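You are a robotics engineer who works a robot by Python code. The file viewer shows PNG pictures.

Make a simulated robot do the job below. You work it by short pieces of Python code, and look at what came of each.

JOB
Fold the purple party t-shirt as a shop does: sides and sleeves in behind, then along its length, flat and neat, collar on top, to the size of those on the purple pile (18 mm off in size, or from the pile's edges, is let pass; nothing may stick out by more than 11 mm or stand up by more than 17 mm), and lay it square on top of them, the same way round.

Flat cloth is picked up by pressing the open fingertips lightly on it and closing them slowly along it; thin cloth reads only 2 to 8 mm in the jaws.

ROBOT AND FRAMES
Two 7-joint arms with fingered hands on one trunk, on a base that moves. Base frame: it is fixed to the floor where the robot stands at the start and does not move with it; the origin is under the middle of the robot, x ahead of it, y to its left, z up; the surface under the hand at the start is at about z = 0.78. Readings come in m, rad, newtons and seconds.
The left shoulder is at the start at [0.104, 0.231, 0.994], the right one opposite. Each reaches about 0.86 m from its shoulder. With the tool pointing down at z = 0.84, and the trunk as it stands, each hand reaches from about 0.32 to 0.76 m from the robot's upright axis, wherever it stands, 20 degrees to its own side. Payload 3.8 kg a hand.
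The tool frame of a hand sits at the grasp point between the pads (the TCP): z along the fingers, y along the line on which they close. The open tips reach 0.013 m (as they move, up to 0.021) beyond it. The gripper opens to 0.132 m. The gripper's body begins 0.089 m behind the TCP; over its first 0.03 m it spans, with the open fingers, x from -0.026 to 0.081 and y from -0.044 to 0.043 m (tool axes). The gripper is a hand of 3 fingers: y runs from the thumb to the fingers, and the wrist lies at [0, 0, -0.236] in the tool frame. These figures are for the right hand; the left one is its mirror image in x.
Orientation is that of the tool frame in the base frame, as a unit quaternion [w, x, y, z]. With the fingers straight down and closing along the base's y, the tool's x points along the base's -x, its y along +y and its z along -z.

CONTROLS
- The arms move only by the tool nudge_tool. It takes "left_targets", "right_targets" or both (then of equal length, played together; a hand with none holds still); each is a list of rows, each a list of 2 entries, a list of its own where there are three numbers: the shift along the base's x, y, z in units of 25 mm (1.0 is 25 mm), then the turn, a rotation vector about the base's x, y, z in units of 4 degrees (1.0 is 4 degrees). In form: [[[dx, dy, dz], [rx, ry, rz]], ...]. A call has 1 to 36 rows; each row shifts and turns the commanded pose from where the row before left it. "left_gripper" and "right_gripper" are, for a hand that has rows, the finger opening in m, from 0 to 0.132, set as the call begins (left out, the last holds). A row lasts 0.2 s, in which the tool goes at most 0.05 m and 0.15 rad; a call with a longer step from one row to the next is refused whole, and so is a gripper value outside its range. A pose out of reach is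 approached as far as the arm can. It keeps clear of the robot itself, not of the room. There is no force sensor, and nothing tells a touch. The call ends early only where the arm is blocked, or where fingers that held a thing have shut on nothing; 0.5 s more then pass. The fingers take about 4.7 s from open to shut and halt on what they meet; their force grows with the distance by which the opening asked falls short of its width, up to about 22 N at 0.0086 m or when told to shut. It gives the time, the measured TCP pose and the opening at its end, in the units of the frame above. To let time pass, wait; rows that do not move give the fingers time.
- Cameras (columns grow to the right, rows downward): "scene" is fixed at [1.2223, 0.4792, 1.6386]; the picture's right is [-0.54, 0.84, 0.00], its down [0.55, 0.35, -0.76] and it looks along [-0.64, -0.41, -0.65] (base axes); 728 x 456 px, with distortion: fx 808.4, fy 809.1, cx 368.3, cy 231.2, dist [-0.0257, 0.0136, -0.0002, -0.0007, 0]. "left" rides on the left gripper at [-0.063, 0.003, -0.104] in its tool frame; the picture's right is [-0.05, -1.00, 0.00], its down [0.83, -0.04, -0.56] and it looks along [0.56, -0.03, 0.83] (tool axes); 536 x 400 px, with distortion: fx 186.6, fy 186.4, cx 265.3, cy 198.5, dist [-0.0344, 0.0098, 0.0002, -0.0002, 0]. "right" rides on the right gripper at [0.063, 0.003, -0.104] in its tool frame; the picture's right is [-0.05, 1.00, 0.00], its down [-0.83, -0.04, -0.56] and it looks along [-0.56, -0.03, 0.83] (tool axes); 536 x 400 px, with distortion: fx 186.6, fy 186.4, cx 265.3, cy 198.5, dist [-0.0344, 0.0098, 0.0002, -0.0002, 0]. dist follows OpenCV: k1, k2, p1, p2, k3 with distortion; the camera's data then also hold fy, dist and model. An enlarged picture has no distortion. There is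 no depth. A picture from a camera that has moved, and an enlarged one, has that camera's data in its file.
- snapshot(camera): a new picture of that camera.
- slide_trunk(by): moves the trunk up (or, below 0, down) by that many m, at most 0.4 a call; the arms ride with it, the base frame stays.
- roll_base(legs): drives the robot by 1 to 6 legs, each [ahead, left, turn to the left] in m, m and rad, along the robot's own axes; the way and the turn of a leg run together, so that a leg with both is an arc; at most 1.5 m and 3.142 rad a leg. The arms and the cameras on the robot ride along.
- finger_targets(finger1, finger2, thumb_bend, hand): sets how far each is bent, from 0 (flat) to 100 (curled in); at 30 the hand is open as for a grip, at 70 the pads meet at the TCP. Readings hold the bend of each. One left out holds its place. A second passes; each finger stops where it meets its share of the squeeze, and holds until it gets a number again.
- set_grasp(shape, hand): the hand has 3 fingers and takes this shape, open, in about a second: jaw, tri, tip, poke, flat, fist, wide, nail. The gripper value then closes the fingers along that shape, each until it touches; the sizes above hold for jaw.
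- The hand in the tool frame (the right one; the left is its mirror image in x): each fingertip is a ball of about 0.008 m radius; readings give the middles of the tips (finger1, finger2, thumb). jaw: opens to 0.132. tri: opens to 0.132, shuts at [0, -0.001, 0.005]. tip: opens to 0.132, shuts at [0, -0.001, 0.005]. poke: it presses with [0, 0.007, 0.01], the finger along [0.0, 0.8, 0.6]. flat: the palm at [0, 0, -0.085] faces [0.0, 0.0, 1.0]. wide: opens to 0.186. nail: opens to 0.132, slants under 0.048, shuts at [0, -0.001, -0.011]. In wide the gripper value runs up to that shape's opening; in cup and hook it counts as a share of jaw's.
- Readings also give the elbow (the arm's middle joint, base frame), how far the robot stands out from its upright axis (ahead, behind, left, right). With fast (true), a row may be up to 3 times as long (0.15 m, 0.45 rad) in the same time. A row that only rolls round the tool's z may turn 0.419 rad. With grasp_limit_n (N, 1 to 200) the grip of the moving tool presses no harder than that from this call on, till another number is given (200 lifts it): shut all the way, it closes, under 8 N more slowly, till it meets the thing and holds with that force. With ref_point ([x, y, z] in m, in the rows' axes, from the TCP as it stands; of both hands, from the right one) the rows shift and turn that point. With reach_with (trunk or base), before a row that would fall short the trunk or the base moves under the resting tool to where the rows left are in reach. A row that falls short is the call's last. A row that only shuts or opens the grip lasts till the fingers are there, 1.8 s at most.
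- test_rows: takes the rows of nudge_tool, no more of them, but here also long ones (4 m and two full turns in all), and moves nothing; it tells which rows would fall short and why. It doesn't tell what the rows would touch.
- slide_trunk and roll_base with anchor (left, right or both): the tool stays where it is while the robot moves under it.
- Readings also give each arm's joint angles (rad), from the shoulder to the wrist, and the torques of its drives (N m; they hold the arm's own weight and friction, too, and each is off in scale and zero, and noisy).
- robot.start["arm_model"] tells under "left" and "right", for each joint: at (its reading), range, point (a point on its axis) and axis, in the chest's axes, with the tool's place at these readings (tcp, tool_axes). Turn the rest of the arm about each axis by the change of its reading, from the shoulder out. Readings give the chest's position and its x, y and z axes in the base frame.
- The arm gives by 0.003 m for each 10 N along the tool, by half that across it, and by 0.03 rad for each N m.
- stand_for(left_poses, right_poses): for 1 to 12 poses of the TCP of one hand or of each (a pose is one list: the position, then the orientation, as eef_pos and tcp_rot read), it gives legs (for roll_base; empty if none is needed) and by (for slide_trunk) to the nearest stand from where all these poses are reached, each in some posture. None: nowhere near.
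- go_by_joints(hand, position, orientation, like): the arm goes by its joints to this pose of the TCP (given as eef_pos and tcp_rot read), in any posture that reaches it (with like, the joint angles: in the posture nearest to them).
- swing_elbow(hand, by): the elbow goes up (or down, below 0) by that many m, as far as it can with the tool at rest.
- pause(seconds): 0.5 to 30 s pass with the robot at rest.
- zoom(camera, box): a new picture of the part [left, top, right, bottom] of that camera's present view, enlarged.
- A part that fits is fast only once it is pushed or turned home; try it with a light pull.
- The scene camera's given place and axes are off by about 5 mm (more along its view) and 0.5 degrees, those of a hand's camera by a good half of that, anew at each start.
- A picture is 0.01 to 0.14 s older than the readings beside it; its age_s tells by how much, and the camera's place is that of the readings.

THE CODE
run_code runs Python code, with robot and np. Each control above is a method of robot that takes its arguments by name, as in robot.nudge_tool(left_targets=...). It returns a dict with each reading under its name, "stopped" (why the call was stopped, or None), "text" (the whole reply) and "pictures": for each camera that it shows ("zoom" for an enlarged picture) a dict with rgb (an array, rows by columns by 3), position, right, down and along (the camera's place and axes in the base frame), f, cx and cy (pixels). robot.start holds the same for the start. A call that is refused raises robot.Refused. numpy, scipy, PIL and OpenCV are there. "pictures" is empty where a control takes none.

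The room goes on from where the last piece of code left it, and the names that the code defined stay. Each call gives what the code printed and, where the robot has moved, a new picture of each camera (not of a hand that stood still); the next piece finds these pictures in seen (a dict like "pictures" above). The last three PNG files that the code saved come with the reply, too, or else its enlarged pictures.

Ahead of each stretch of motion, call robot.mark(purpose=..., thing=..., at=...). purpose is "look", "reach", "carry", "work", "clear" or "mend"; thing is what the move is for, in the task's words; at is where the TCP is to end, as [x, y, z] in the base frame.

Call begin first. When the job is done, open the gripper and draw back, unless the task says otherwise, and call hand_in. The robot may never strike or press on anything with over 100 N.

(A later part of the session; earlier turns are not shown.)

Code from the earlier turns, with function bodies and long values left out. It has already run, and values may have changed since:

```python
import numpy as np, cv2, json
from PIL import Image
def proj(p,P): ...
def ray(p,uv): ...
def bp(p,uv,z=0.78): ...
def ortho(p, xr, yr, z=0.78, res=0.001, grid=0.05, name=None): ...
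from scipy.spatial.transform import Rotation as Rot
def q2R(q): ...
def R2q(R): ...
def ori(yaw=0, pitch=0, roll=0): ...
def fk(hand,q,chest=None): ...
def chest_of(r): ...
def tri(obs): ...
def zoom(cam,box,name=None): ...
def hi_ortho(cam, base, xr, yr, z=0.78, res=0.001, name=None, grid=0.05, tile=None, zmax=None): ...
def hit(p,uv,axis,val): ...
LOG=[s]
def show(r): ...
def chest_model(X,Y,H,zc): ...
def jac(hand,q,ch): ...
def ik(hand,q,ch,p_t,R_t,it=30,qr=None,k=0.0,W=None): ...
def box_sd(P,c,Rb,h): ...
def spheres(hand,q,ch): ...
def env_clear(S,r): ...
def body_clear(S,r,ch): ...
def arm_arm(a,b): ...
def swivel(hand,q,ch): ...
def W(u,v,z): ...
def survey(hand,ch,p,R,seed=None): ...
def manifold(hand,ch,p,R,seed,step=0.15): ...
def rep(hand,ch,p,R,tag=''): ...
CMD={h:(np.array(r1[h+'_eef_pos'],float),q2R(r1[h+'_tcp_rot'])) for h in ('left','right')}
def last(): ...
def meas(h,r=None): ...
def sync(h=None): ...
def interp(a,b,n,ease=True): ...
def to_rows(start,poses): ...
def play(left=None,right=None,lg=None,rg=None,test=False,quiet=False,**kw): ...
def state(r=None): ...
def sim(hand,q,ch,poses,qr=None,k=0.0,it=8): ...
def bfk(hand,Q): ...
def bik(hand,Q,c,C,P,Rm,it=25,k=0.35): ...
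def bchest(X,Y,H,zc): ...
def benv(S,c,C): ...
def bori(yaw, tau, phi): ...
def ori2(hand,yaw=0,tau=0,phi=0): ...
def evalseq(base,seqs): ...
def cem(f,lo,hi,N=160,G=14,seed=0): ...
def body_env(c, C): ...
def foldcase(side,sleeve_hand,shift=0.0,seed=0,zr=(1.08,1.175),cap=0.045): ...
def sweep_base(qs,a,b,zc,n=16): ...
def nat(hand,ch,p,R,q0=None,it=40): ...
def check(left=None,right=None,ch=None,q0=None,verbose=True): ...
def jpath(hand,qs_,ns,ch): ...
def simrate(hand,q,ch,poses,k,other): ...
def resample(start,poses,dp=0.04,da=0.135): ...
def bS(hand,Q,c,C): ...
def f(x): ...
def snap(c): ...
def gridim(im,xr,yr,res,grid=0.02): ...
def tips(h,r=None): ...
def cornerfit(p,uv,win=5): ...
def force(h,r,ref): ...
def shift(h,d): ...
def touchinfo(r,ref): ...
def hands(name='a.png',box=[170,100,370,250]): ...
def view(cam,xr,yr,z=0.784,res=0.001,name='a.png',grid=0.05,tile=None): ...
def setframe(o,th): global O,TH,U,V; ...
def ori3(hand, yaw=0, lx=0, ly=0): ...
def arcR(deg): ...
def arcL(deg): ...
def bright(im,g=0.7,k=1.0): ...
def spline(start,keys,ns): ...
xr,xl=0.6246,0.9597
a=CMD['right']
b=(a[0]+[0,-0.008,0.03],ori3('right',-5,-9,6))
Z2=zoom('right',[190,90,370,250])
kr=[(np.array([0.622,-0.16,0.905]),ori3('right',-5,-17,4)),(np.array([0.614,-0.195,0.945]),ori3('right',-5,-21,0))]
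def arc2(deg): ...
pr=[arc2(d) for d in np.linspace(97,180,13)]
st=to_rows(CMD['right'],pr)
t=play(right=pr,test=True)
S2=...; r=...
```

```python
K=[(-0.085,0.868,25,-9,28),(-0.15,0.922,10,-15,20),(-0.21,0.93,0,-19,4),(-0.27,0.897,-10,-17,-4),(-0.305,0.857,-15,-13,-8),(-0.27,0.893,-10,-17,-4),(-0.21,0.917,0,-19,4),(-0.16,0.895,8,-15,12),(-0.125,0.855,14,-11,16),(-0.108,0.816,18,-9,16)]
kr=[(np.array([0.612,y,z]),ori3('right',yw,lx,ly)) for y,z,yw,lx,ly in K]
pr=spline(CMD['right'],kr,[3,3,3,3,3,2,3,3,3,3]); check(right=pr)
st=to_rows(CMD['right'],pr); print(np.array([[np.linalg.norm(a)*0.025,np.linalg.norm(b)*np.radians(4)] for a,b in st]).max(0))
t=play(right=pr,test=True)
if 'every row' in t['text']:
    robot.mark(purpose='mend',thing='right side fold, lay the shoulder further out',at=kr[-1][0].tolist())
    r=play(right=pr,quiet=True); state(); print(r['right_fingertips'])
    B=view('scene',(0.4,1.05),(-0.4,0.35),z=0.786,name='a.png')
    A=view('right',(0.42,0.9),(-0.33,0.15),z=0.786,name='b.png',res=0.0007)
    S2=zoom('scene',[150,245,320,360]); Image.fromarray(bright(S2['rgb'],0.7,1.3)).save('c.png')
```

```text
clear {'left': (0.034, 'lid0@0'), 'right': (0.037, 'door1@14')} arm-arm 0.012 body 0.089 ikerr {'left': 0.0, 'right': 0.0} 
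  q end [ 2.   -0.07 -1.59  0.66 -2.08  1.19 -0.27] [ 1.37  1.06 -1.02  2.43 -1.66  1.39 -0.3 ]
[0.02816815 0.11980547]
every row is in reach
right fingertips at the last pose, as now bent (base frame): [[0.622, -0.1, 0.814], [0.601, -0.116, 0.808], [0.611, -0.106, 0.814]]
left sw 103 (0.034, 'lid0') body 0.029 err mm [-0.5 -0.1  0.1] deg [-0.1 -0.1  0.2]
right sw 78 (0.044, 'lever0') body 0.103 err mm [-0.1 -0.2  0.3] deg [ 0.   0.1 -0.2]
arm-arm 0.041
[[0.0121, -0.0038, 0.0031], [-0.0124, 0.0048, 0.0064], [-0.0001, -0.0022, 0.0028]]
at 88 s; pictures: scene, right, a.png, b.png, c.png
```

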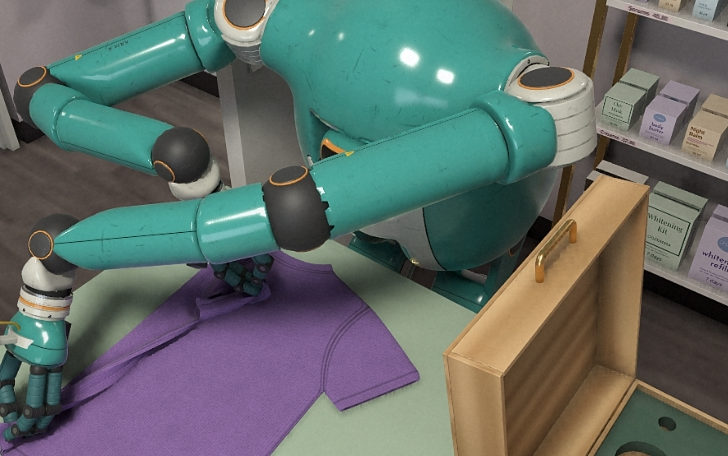

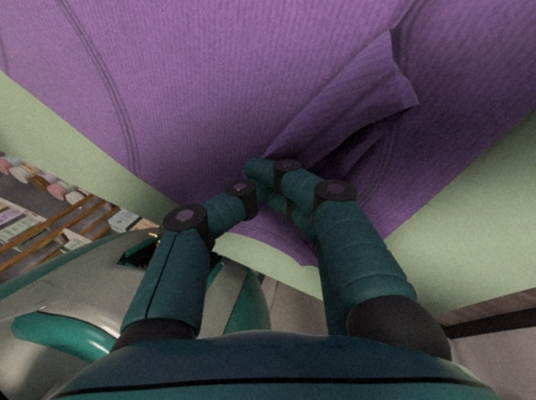

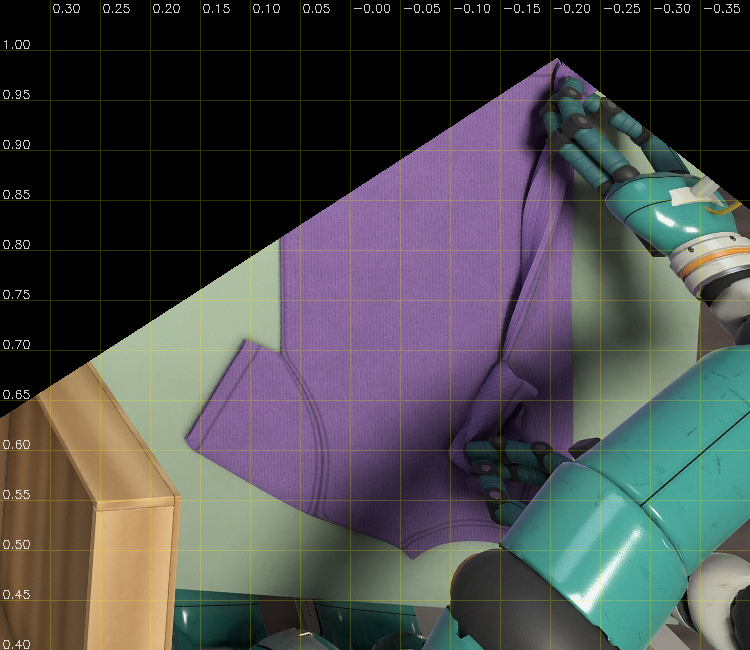

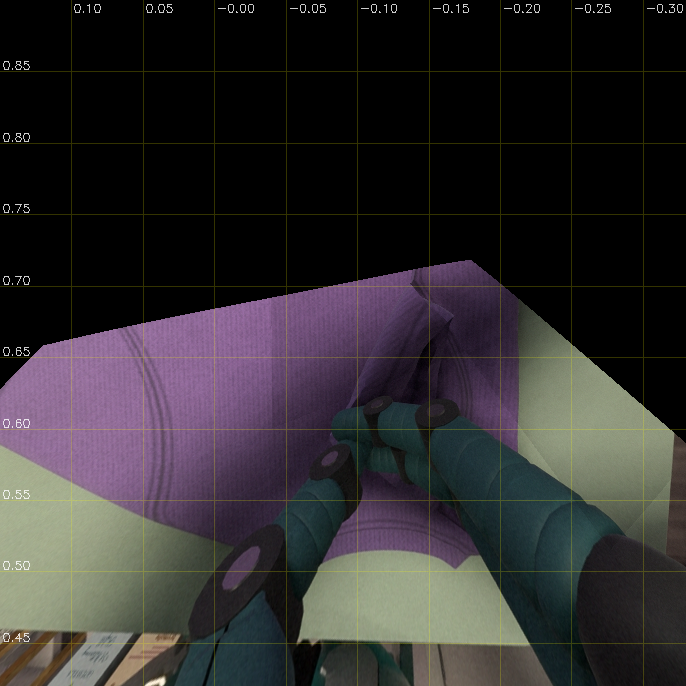

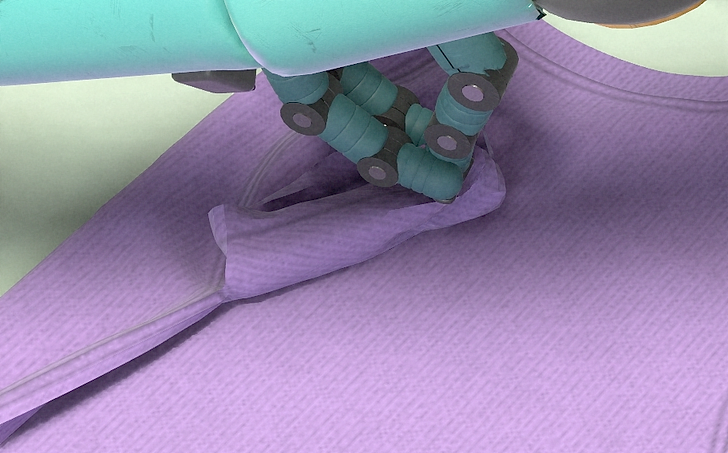

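```python
a=CMD['left']
k1=(np.array([xl,-0.190,0.806]),ori2('left',-2,35,9)); k2=(np.array([xl,-0.160,0.803]),ori2('left',0,33,12)); k3=(np.array([xl,-0.152,0.835]),ori2('left',0,33,10)); k4=(np.array([1.0,0.02,0.93]),ori2('left',0,22,0))
pl=spline(a,[k1,k2,k3],[5,5,2])+interp(k3,k4,7)
b=CMD['right']; pr=interp(b,(b[0]+[0,0.012,0],b[1]),5)+[(b[0]+[0,0.012,0],b[1])]*(len(pl)-5)
check(pl,pr); t=play(pl,pr,test=True)
```

```text
clear {'left': (0.001, 'lidhandle5@18'), 'right': (0.045, 'lever0@0')} arm-arm 0.034 body 0.025 ikerr {'left': 0.0, 'right': 0.0} 
  q end [ 2.07  0.7  -1.44  1.24 -1.72  1.33 -0.52] [ 1.4   1.02 -1.05  2.41 -1.67  1.39 -0.26]
every row is in reach
left fingertips at the last pose, as now bent (base frame): [[1.013, 0.027, 0.931], [0.99, 0.029, 0.922], [1.001, 0.013, 0.928]]
right fingertips at the last pose, as now bent (base frame): [[0.622, -0.088, 0.814], [0.601, -0.103, 0.809], [0.611, -0.094, 0.814]]
at 91 s; pictures: scene
```

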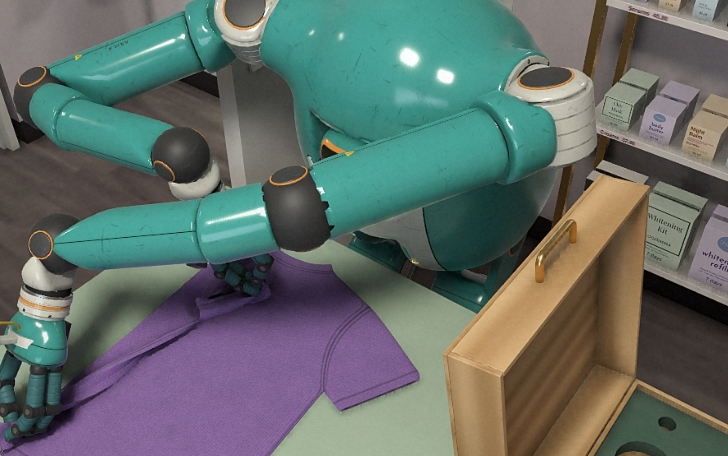

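```python
chA=chest_of(last())
for p,tau in [((1.04,0.02,0.93),15),((1.04,0.04,0.96),12),((1.06,0.04,0.96),18),((1.05,0.0,0.96),18),((1.05,0.05,1.0),18)]:
    q,e=nat('left',chA,p,ori2('left',0,tau,0)); print(p,tau,round(e,4),q[3].round(2),env_clear(*spheres('left',q,chA)))
k4=(np.array([1.05,0.02,0.96]),ori2('left',0,17,0))
pl=spline(a,[k1,k2,k3],[5,5,2])+interp(k3,k4,7)
check(pl,pr); t=play(pl,pr,test=True)
```

```text
(1.04, 0.02, 0.93) 15 0.0 0.69 (0.035, 'lid0')
(1.04, 0.04, 0.96) 12 0.0 0.56 (0.035, 'lid0')
(1.06, 0.04, 0.96) 18 0.0 0.63 (0.035, 'lid0')
(1.05, 0.0, 0.96) 18 0.0 0.58 (0.036, 'lid0')
(1.05, 0.05, 1.0) 18 0.0 0.71 (0.036, 'lid0')
clear {'left': (0.035, 'lid0@0'), 'right': (0.045, 'lever0@0')} arm-arm 0.034 body 0.025 ikerr {'left': 0.0, 'right': 0.0} 
  q end [ 2.16  0.47 -1.5   0.63 -1.5   1.38 -0.92] [ 1.4   1.02 -1.05  2.41 -1.67  1.39 -0.26]
every row is in reach
left fingertips at the last pose, as now bent (base frame): [[1.063, 0.027, 0.96], [1.04, 0.029, 0.953], [1.051, 0.013, 0.958]]
right fingertips at the last pose, as now bent (base frame): [[0.622, -0.088, 0.814], [0.601, -0.103, 0.809], [0.611, -0.094, 0.814]]
at 94 s; pictures: scene
```

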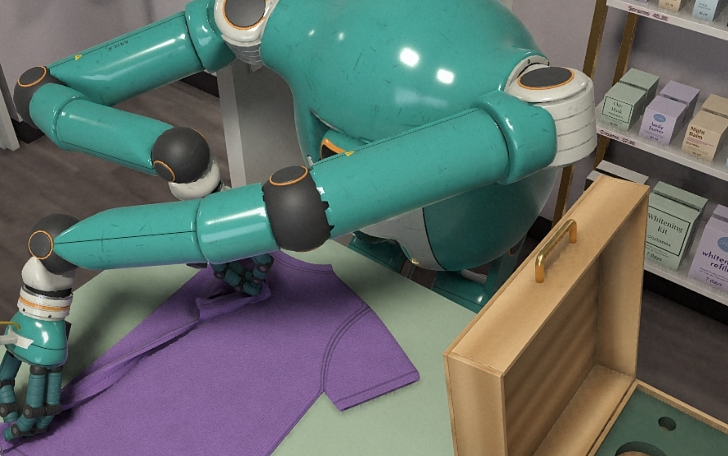

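```python
robot.mark(purpose='clear',thing='hem corner of the purple t-shirt',at=k4[0].tolist())
r=play(pl,pr,lg=0.036,quiet=True); state()
B=view('scene',(0.4,1.05),(-0.4,0.35),z=0.786,name='a.png')
A=view('left',(0.55,1.2),(-0.35,0.2),z=0.786,name='b.png',res=0.0007)
S2=zoom('scene',[0,290,260,456]); Image.fromarray(bright(S2['rgb'],0.7,1.2)).save('c.png')
```

```text
left sw 93 (0.035, 'lid0') body 0.117 err mm [-0.1  0.4  0.1] deg [-0.2 -0.  -0. ]
right sw 77 (0.044, 'lever0') body 0.099 err mm [ 0.4 -0.2  0.3] deg [ 0.   0.1 -0.3]
arm-arm 0.262
at 98 s; pictures: scene, right, left, a.png, b.png, c.png
```

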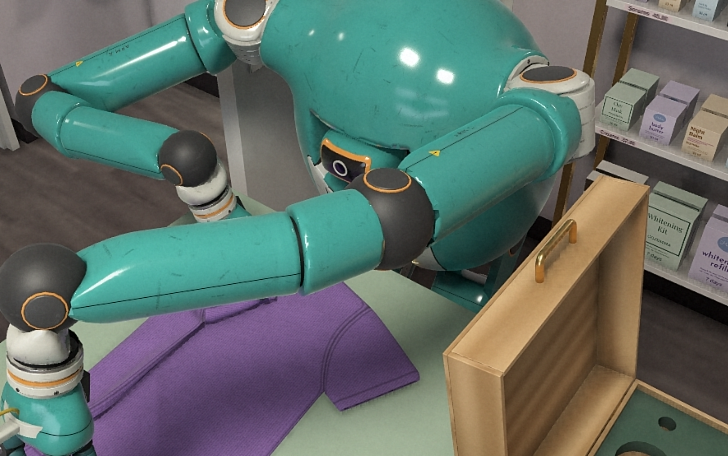

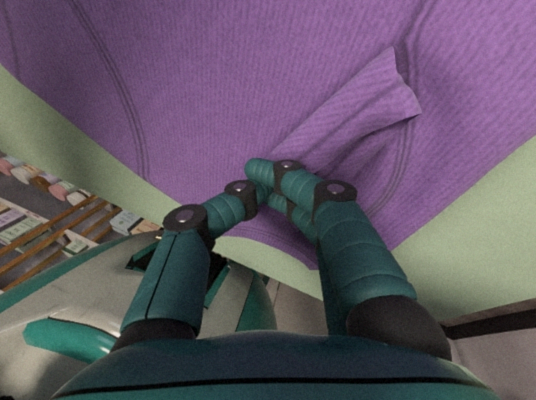

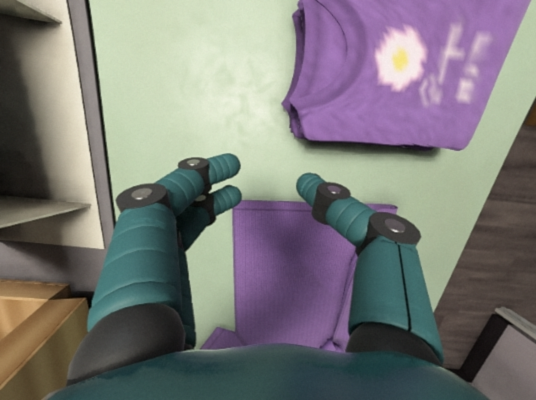

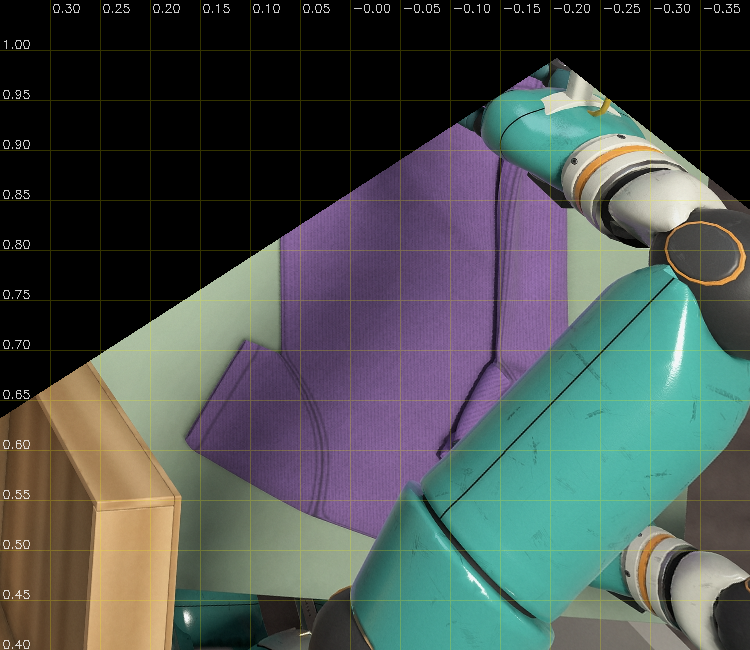

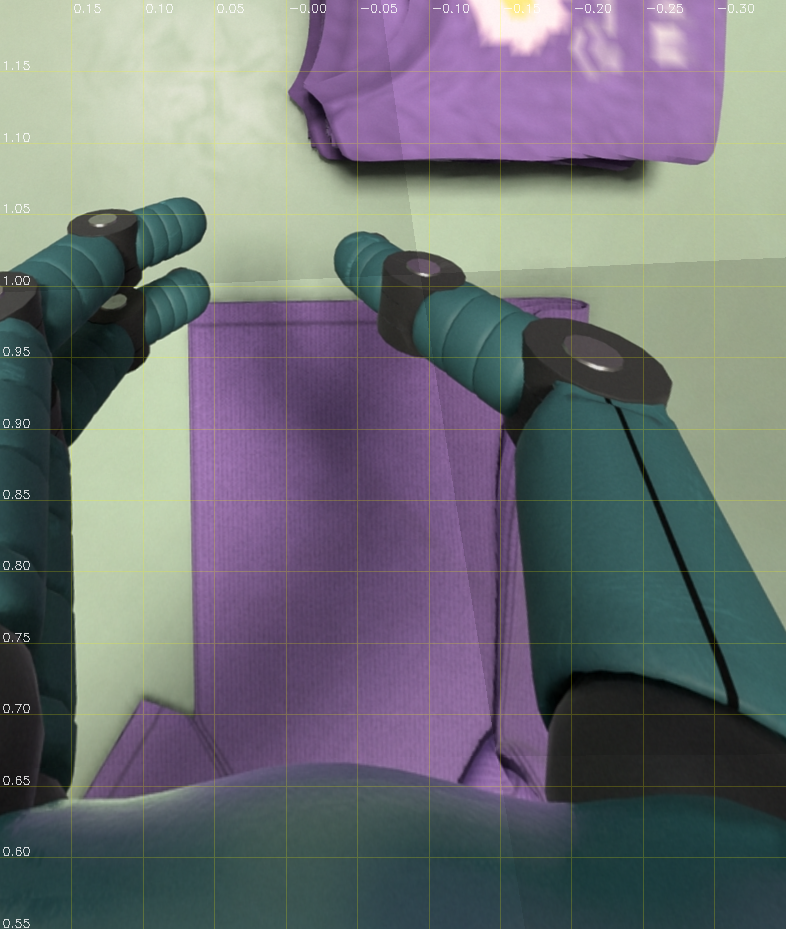

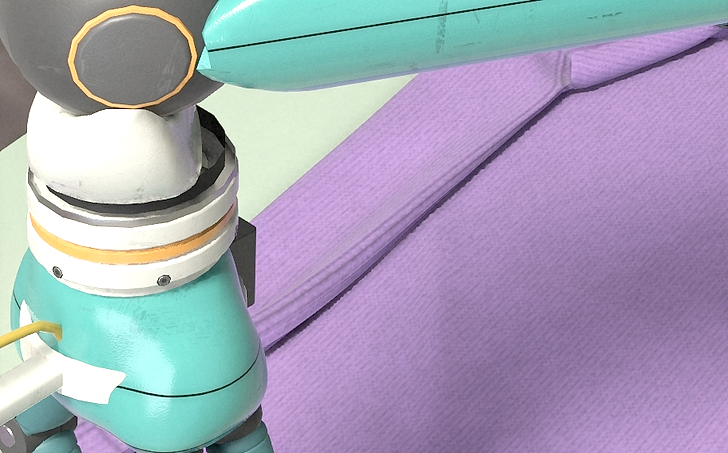

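```python
kr=[(np.array([0.612,-0.088,0.832]),ori3('right',14,-16,-8)),(np.array([0.612,-0.075,0.836]),ori3('right',10,-22,-30)),(np.array([0.612,-0.064,0.829]),ori3('right',6,-24,-50))]
pr=spline(CMD['right'],kr,[4,4,4]); check(right=pr)
st=to_rows(CMD['right'],pr); print(np.array([[np.linalg.norm(a)*0.025,np.linalg.norm(b)*np.radians(4)] for a,b in st]).max(0))
t=play(right=pr,test=True)
```

```text
clear {'left': (0.035, 'lid0@0'), 'right': (0.047, 'door0@0')} arm-arm 0.086 body 0.077 ikerr {'left': 0.0, 'right': 0.0} 
  q end [ 2.11  0.47 -1.34  0.64 -1.65  1.44 -0.91] [ 1.98  0.19 -1.68  1.5  -1.08  2.01  0.06]
[0.00447214 0.11217214]
every row is in reach
right fingertips at the last pose, as now bent (base frame): [[0.621, -0.065, 0.819], [0.6, -0.071, 0.834], [0.611, -0.065, 0.826]]
at 98 s; pictures: scene
```

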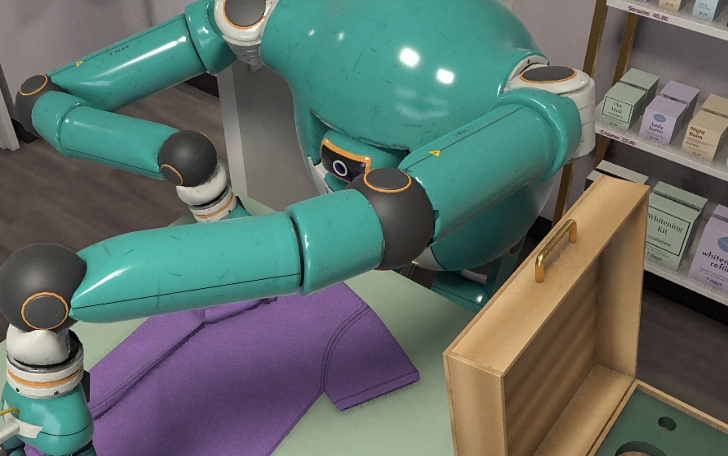

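```python
robot.mark(purpose='work',thing='lay the right sleeve flat',at=kr[-1][0].tolist())
r=play(right=pr,quiet=True); state(); print(r['right_fingertips'])
A=view('right',(0.42,0.9),(-0.33,0.15),z=0.786,name='b.png',res=0.0007)
Z=zoom('right',[130,0,450,260]); Image.fromarray(bright(Z['rgb'],0.7,1.3)).save('a.png')
```

```text
left sw 94 (0.035, 'lid0') body 0.117 err mm [ 0.  -0.7  0. ] deg [ 0.  -0.1 -0. ]
right sw 123 (0.051, 'door0') body 0.063 err mm [0.1 0.2 0. ] deg [-0.1 -0.3 -0. ]
arm-arm 0.091
[[0.0121, -0.0038, 0.0031], [-0.0121, 0.0052, 0.0055], [-0.0001, -0.0022, 0.0028]]
at 101 s; pictures: scene, right, b.png, a.png
```

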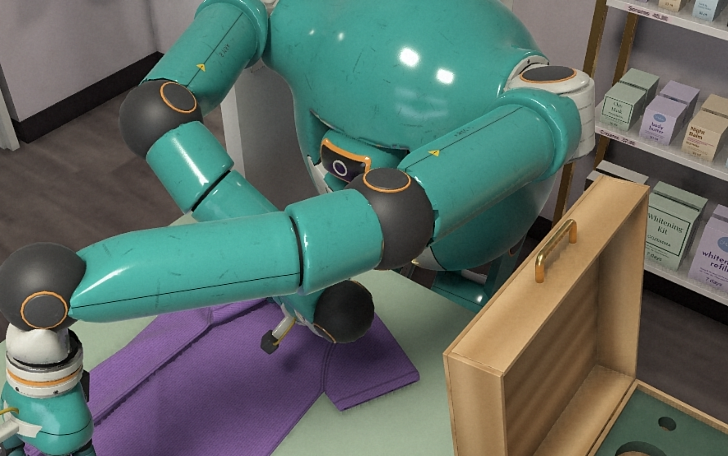

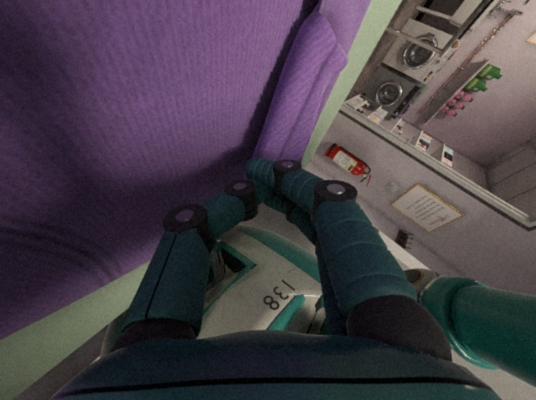

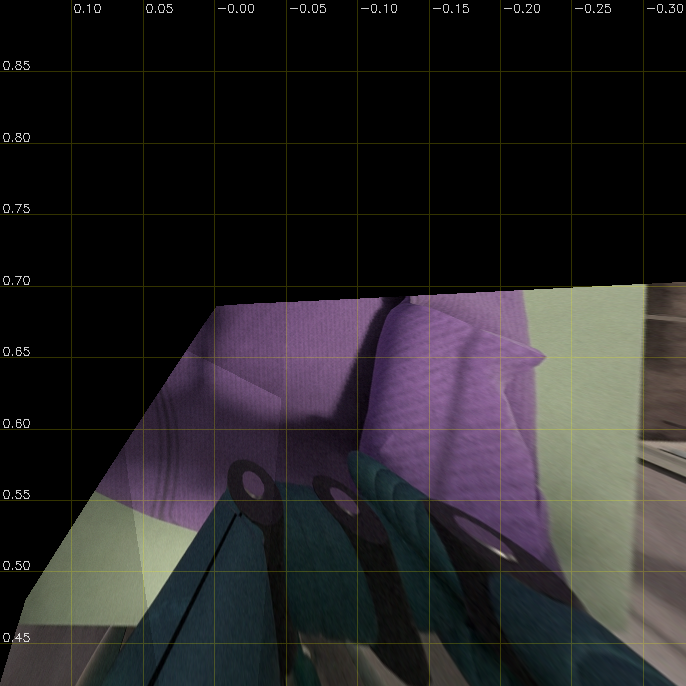

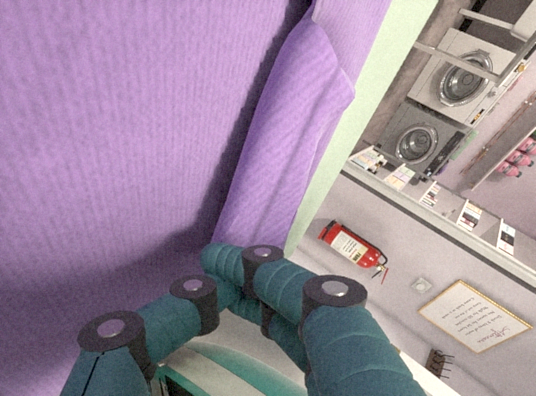

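```python
a=CMD['right']; b=(np.array([0.612,-0.054,0.822]),a[1])
r=play(right=interp(a,b,3),quiet=True)
c=(b[0]+[0.002,0.006,0.004],a[1]); d=(c[0]+[0.012,0.022,0.028],ori3('right',4,-21,-42)); e_=(np.array([0.66,-0.14,0.885]),ori3('right',-15,-4,0))
pr=[b,b]+interp(b,c,2,ease=False)+interp(c,d,3,ease=False)+interp(d,e_,9); check(right=pr)
robot.mark(purpose='clear',thing='tip of the right sleeve',at=e_[0].tolist())
r=play(right=pr,rg=0.022,quiet=True); state()
A=view('right',(0.42,0.85),(-0.33,0.12),z=0.786,name='b.png',res=0.0006)
S2=zoom('scene',[130,270,330,400]); Image.fromarray(bright(S2['rgb'],0.7,1.2)).save('c.png')
```

```text
clear {'left': (0.035, 'lid0@0'), 'right': (0.049, 'door0@14')} arm-arm 0.043 body 0.068 ikerr {'left': 0.0, 'right': 0.0} 
  q end [ 2.12  0.47 -1.34  0.64 -1.65  1.44 -0.91] [ 1.7   1.03 -1.06  2.32 -1.46  1.67  0.33]
left sw 94 (0.035, 'lid0') body 0.117 err mm [ 0.1 -0.2  0. ] deg [ 0.  -0.1 -0. ]
right sw 121 (0.052, 'door0') body 0.122 err mm [ 1.1 -0.4  0.7] deg [-0.1 -0.2 -0.2]
arm-arm 0.211
at 107 s; pictures: scene, right, b.png, c.png
```

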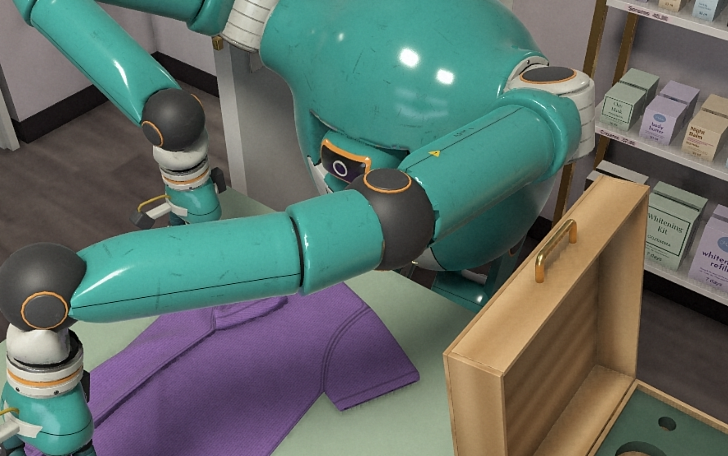

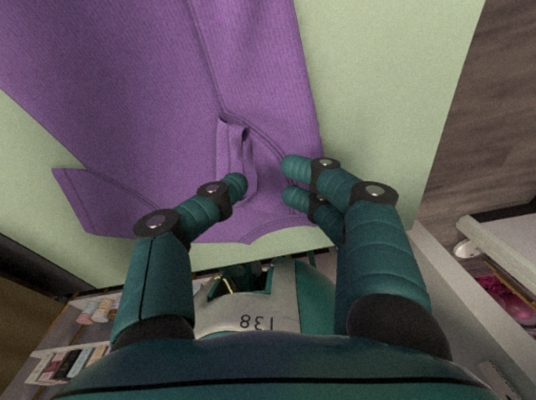

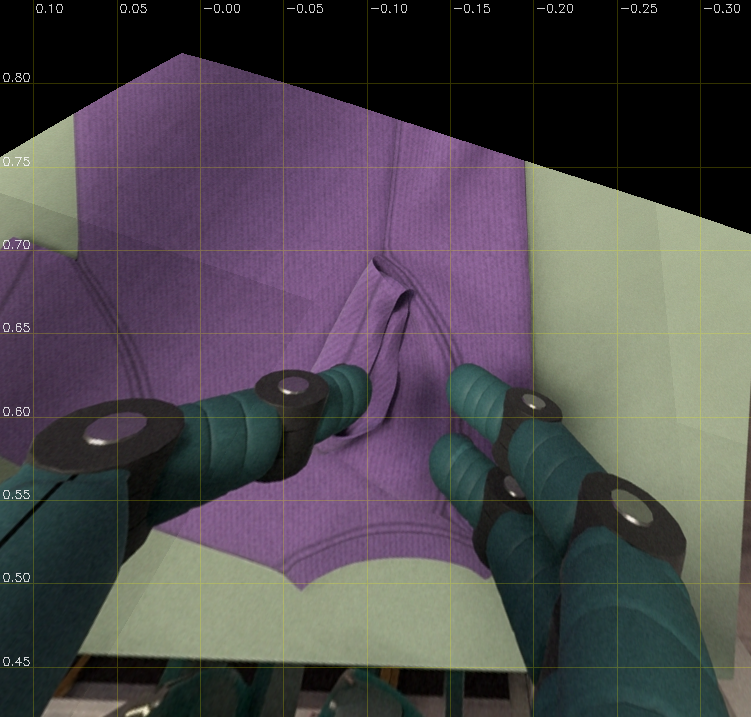

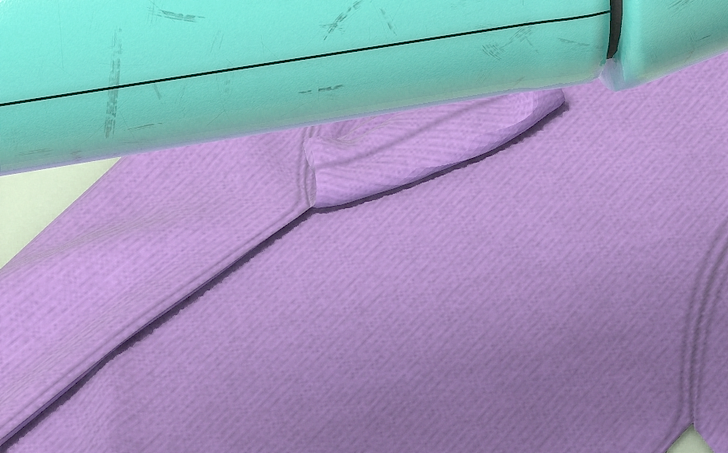

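```python
PA=zoom('right',[185,95,325,235]); Image.fromarray(cv2.resize(bright(PA['rgb'],0.7,1.25),None,fx=1.6,fy=1.6,interpolation=cv2.INTER_CUBIC)).save('a.png')
Rg=ori3('right',-29,-1.0,0)*Rot.from_euler('x',0,degrees=True)
chA=chest_of(last())
for p in ([0.633,-0.145,0.80],[0.633,-0.145,0.83]):
    q,e=nat('right',chA,p,Rg,q0=last()['right_joint angles']); print(q.round(2),e)
print(last()['right_bend'],last()['right_fingertips'])
```

```text
[ 1.46  0.98 -1.14  2.43 -1.8   1.65  0.65] 2.7019363500677237e-16
[ 1.54  1.   -1.1   2.45 -1.7   1.66  0.67] 1.7339059498309736e-16
[63.0, 63.0, 64.0] [[0.0123, 0.0186, 0.0046], [-0.0125, 0.0195, 0.0058], [0.0007, -0.0201, 0.004]]
at 107 s; pictures: a.png
```

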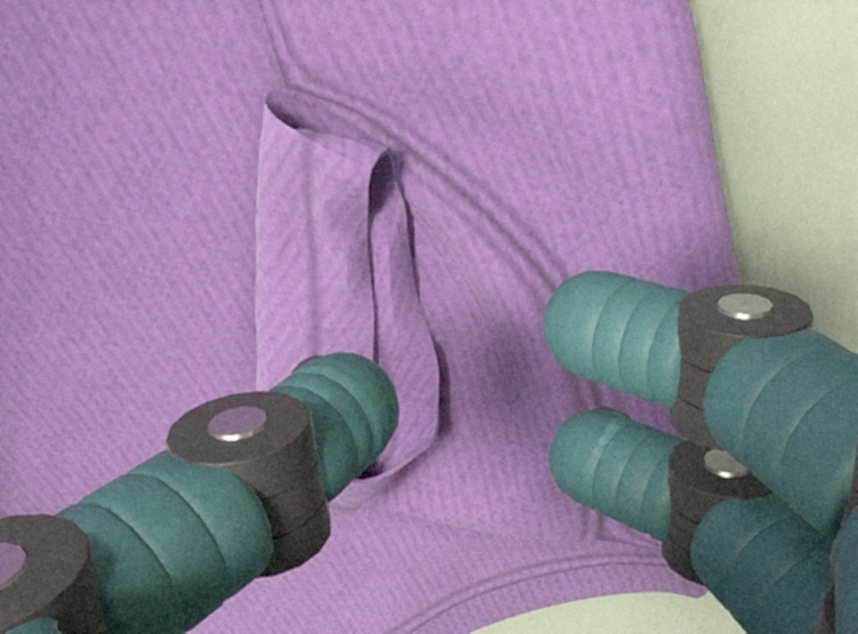

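```python
Rg=ori2('right',-29,-1,1.0); g=np.array([0.636,-0.140,0.7995])
robot.mark(purpose='work',thing='smooth the right cuff flat',at=g.tolist())
r=play(right=interp(CMD['right'],(g+[0,0,0.03],Rg),4),quiet=True)
r=robot.finger_targets(finger1=57,finger2=57,thumb_bend=70,hand='right'); LOG.append(r); print(r['right_fingertips'],r['right_bend'])
ref=last()
r=play(right=interp(CMD['right'],(g+[0,0,0.004],Rg),3)+[(g,Rg)],quiet=True); touchinfo(r,ref); print(tips('right').round(4))
Z=zoom('right',[150,80,390,260]); Image.fromarray(bright(Z['rgb'],0.7,1.25)).save('a.png')
```

```text
[[0.0119, 0.03, 0.0049], [-0.0124, 0.0312, 0.0058], [0.0009, -0.0094, 0.004]] [56.0, 56.0, 70.0]
   left z 0.9602 err [ 0.  -0.3  0.2] F [-0.2  0.   0.3] tips z [5.1 4.6 3.2] open 0.0363
   right z 0.8 err [ 0.6 -0.2  0.5] F [0.2 0.5 0.4] tips z [4.9 5.8 4. ] open 0.0267
[[ 0.6324 -0.1721  0.7946]
 [ 0.6106 -0.1613  0.7939]
 [ 0.6419 -0.1324  0.7961]]
at 110 s; pictures: scene, right, a.png
```

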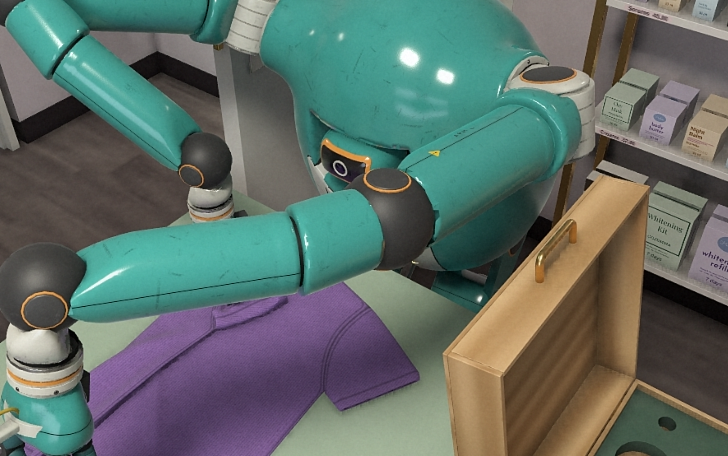

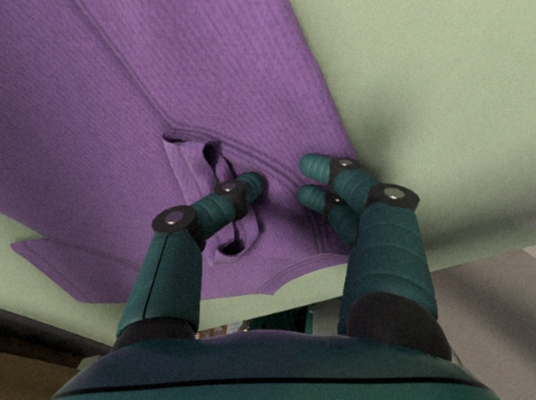

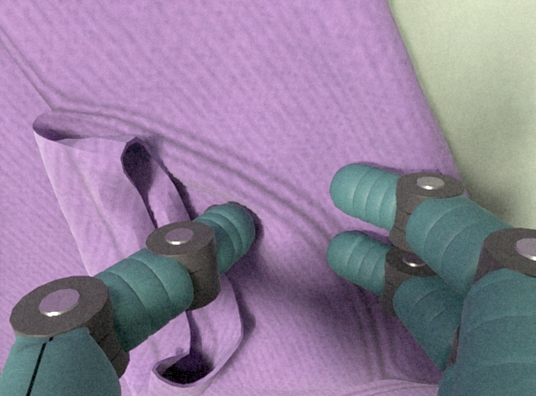

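```python
r=play(right=[shift('right',[0,0,-0.001])],quiet=True)
ims=[]
for bnd in (58,47,38,30):
    r=robot.finger_targets(thumb_bend=bnd,hand='right'); LOG.append(r)
    print(bnd,tips('right').round(4).tolist(),force('right',r,ref).round(1),r['right_eef_pos'])
    ims.append(bright(zoom('right',[40,60,380,310])['rgb'],0.7,1.25))
Image.fromarray(np.vstack([np.hstack(ims[:2]),np.hstack(ims[2:])])).save('a.png')
```

```text
58 [[0.6324, -0.1722, 0.7942], [0.6106, -0.1615, 0.7936], [0.651, -0.1143, 0.7954]] [-0.5 -0.6  3.2] [0.6366, -0.1403, 0.7996]
47 [[0.6321, -0.1721, 0.794], [0.6114, -0.1604, 0.7941], [0.6573, -0.1026, 0.7951]] [-0.3 -0.7  2.4] [0.636, -0.1406, 0.7993]
38 [[0.6334, -0.1705, 0.7941], [0.6113, -0.1605, 0.7941], [0.6639, -0.0912, 0.7953]] [-0.7 -1.4  3.8] [0.6359, -0.1407, 0.7993]
30 [[0.6319, -0.1724, 0.7942], [0.6119, -0.1604, 0.7943], [0.6701, -0.0788, 0.7948]] [-0.1  0.5  5. ] [0.6366, -0.1398, 0.7998]
at 115 s; pictures: scene, right, a.png
```

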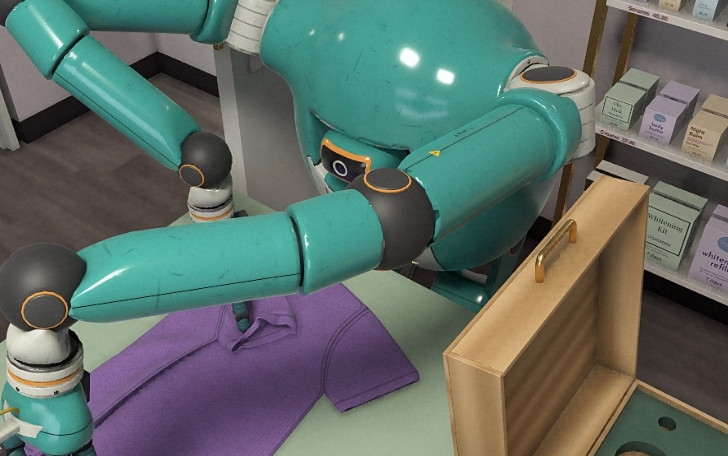

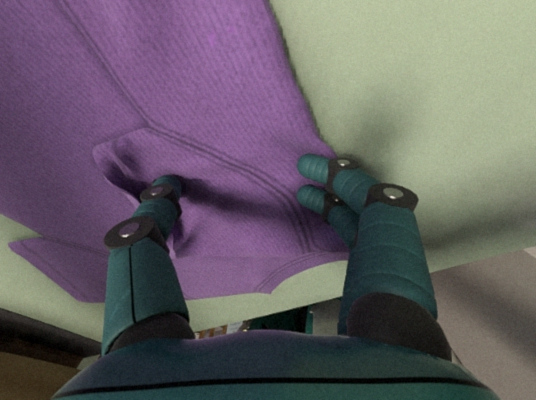

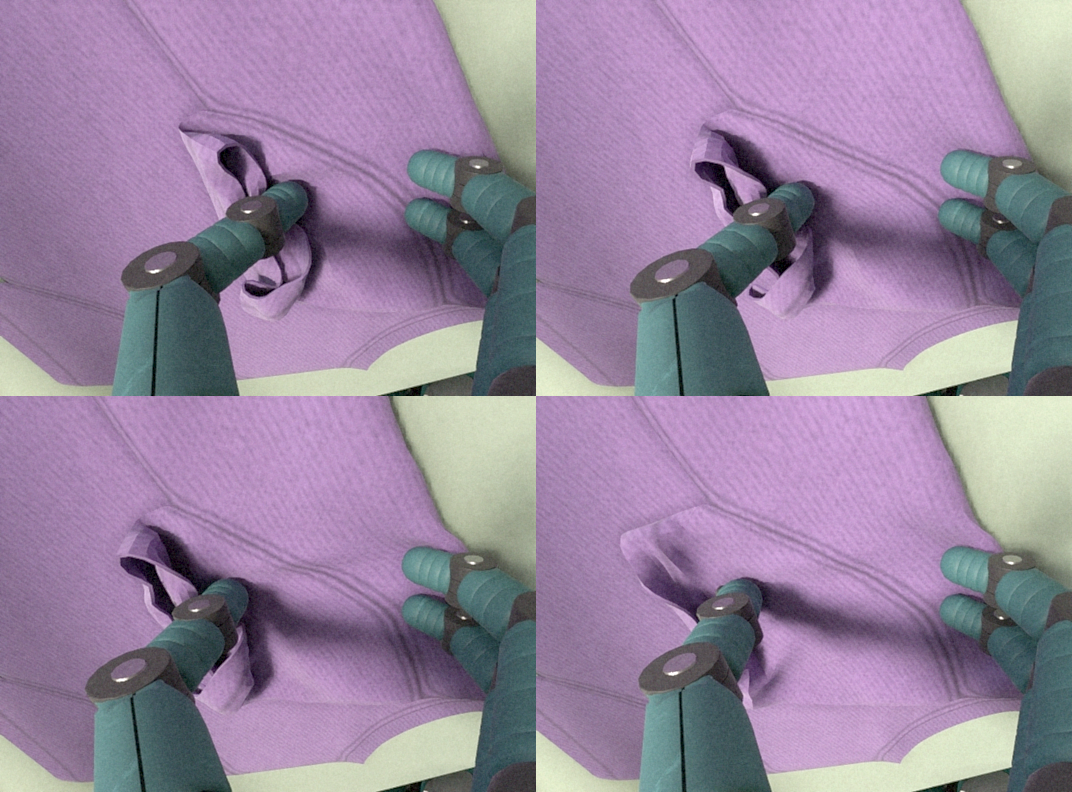

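```python
a=CMD['right']; d=np.array([0.485,0.875,0])
k=[(a[0]+[0,0,0.007],a[1]),(a[0]+d*0.026+[0,0,0.008],a[1]),(a[0]+d*0.034+[0,0,0.03],a[1])]
e_=(np.array([0.80,-0.10,0.93]),ori3('right',-5,10,0))
pr=spline(a,k,[2,5,2])+interp(k[-1],e_,7); check(right=pr)
robot.mark(purpose='clear',thing='right sleeve',at=e_[0].tolist())
r=play(right=pr,quiet=True); state()
A=view('right',(0.42,1.02),(-0.35,0.2),z=0.786,name='b.png',res=0.0007)
B=view('scene',(0.4,1.05),(-0.4,0.35),z=0.786,name='a.png')
S2=zoom('scene',[130,270,330,400]); Image.fromarray(bright(S2['rgb'],0.7,1.2)).save('c.png')
```

```text
clear {'left': (0.035, 'lid0@0'), 'right': (0.046, 'lever0@1')} arm-arm 0.133 body 0.098 ikerr {'left': 0.0, 'right': 0.0} 
  q end [ 2.12  0.47 -1.34  0.64 -1.65  1.44 -0.91] [ 1.93  0.92 -1.18  1.95 -1.62  1.62 -0.06]
left sw 94 (0.035, 'lid0') body 0.117 err mm [-0.1 -0.3  0. ] deg [ 0.  -0.1 -0. ]
right sw 122 (0.051, 'door0') body 0.171 err mm [ 0.8 -0.5  0.7] deg [-0.2  0.  -0.2]
arm-arm 0.132
at 118 s; pictures: scene, right, b.png, a.png, c.png
```

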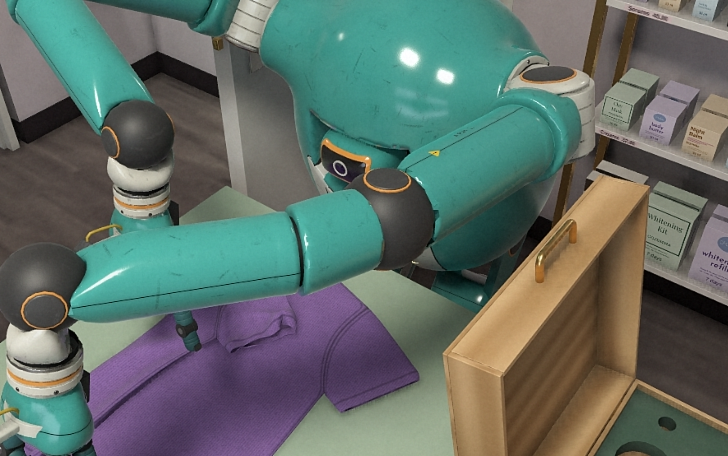

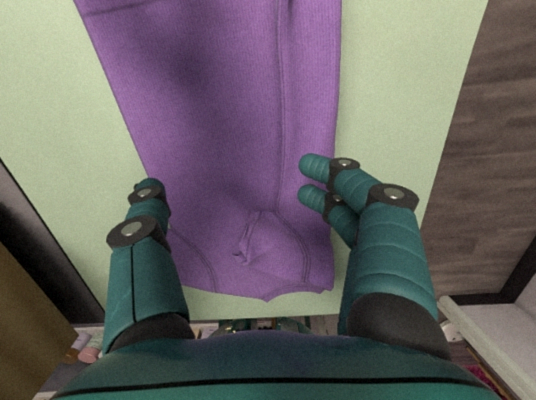

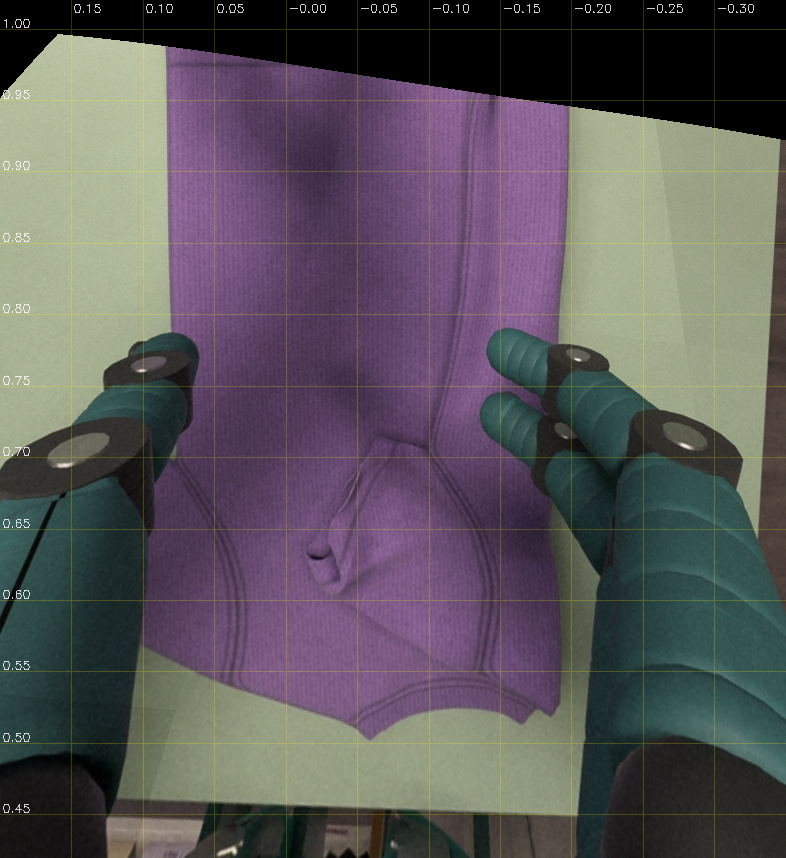

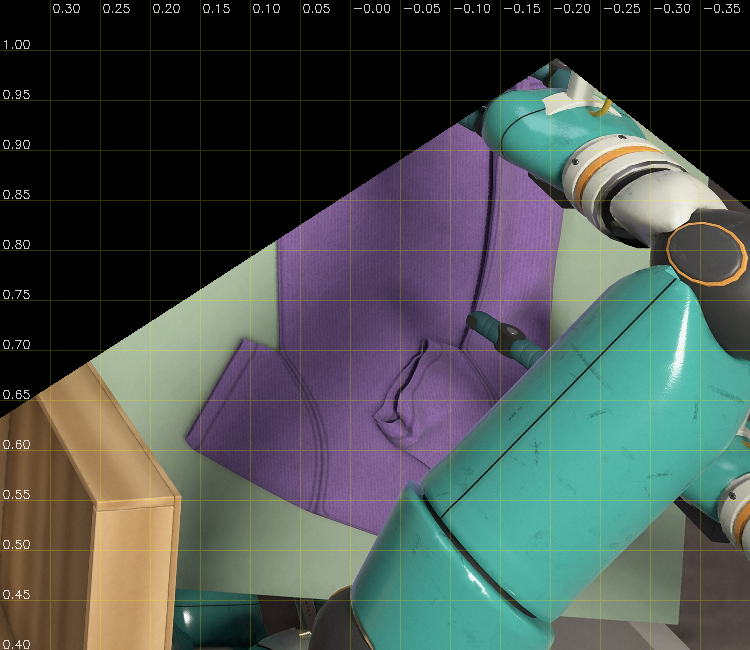

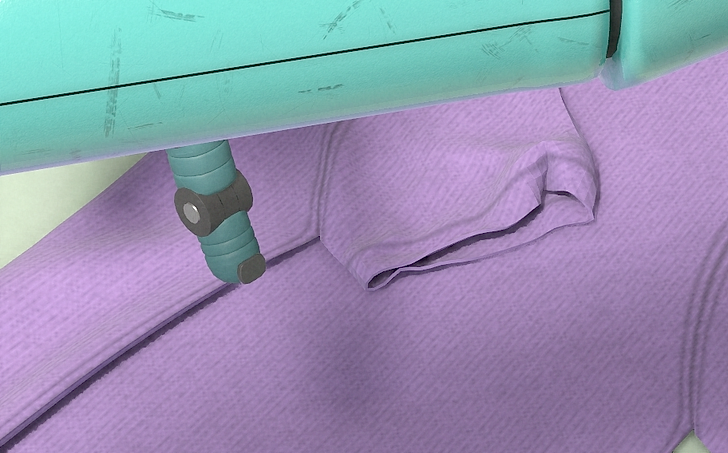

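```python
r=last(); chA=chest_of(r)
for h in ('left','right'):
    p,R=meas(h); q,e=nat(h,chA,p,R,q0=r[h+'_joint angles']); print(h,r[h+'_joint angles'],round(swivel(h,r[h+'_joint angles'],chA)),'nat',q.round(2),round(swivel(h,q,chA)))
print([(round(x['t']),round(swivel('right',x['right_joint angles'],chest_of(x)))) for x in LOG[-22:]])
X0,Y0,H0=r['robot x, y, heading']
def swivel_table(hand,ch,p,R,other=None):
    rows=survey(hand,ch,np.array(p),R)
    if not rows: print('unreachable'); return
    k=max(1,len(rows)//7); n=min(rows,key=lambda x:x[3])
    print(hand,'nat %.0f'%n[0],' '.join('%.0f:%.3f%s'%(x[0],x[1][0],'' if other is None else '/%.3f'%arm_arm(x[5],other)) for x in rows[::k]+rows[-1:])); return n
for zc in (1.096,1.14,1.18):
    ch=chest_model(X0,Y0,H0,zc); print('zc',zc)
    n=swivel_table('left',ch,[0.962,0.052,0.795],ori2('left',0,0,0))
    if n: 
        swivel_table('right',ch,[0.63,0.14,0.797],ori2('right',-31,0,0),n[5])
        swivel_table('right',ch,[0.63,0.14,0.797],ori3('right',-31,-3,5),n[5])
```

```text
left [2.115, 0.468, -1.337, 0.639, -1.653, 1.435, -0.908] 94 nat [ 2.16  0.47 -1.5   0.64 -1.5   1.38 -0.91] 103
right [2.466, 0.944, -1.874, 1.946, -1.328, 1.134, -0.108] 122 nat [ 1.93  0.92 -1.18  1.95 -1.62  1.63 -0.06] 90
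[(67, 75), (69, 75), (70, 75), (72, 75), (74, 75), (76, 75), (78, 83), (81, 74), (87, 78), (98, 77), (101, 123), (102, 127), (106, 121), (108, 125), (109, 125), (110, 124), (110, 125), (111, 125), (112, 124), (113, 124), (115, 124), (118, 122)]
zc 1.096
left nat 102 16:0.033 33:0.033 50:0.031 68:0.009 85:-0.003 102:-0.006 119:0.012 136:0.036 152:0.037 162:0.037
right nat 113 51:0.046/0.010 69:0.048/0.010 88:0.049/0.010 107:0.050/0.010 125:0.050/0.010 142:0.050/0.010 157:0.050/0.010 168:0.050/0.010 178:0.049/0.010 178:0.049/0.010
right nat 104 42:0.045/0.028 67:0.047/0.028 92:0.049/0.028 116:0.050/0.028 139:0.050/0.028 156:0.050/0.028 169:0.050/0.028 -179:0.049/0.028 -179:0.049/0.028
zc 1.14
left nat 103 20:0.043 38:0.038 56:0.031 74:0.021 91:0.014 109:0.023 126:0.044 143:0.053 159:0.054 159:0.054
right nat 112 37:0.040/0.016 61:0.042/0.016 86:0.044/0.016 112:0.046/0.016 136:0.046/0.016 156:0.046/0.013 171:0.046/0.008 -176:0.046/0.005 -170:0.046/0.004
right nat 103 29:0.039/0.030 59:0.042/0.030 91:0.044/0.030 122:0.046/0.030 148:0.046/0.030 166:0.046/0.029 180:0.046/0.024 -164:0.046/0.020 -164:0.046/0.020
zc 1.18
left nat 103 18:0.060 36:0.056 55:0.052 73:0.049 91:0.051 109:0.058 127:0.069 145:0.074 162:0.074 162:0.074
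right nat 111 24:0.035/0.011 47:0.037/0.011 72:0.039/0.011 98:0.041/0.011 124:0.043/0.008 146:0.043/0.000 164:0.044/-0.004 177:0.044/-0.007 -177:0.043/-0.010
right nat 109 10:0.034/0.020 39:0.036/0.020 70:0.039/0.020 102:0.042/0.020 133:0.043/0.019 156:0.043/0.010 171:0.044/0.006 -176:0.044/0.004 -173:0.043/0.004
at 118 s; pictures: none, as the robot has not moved
```

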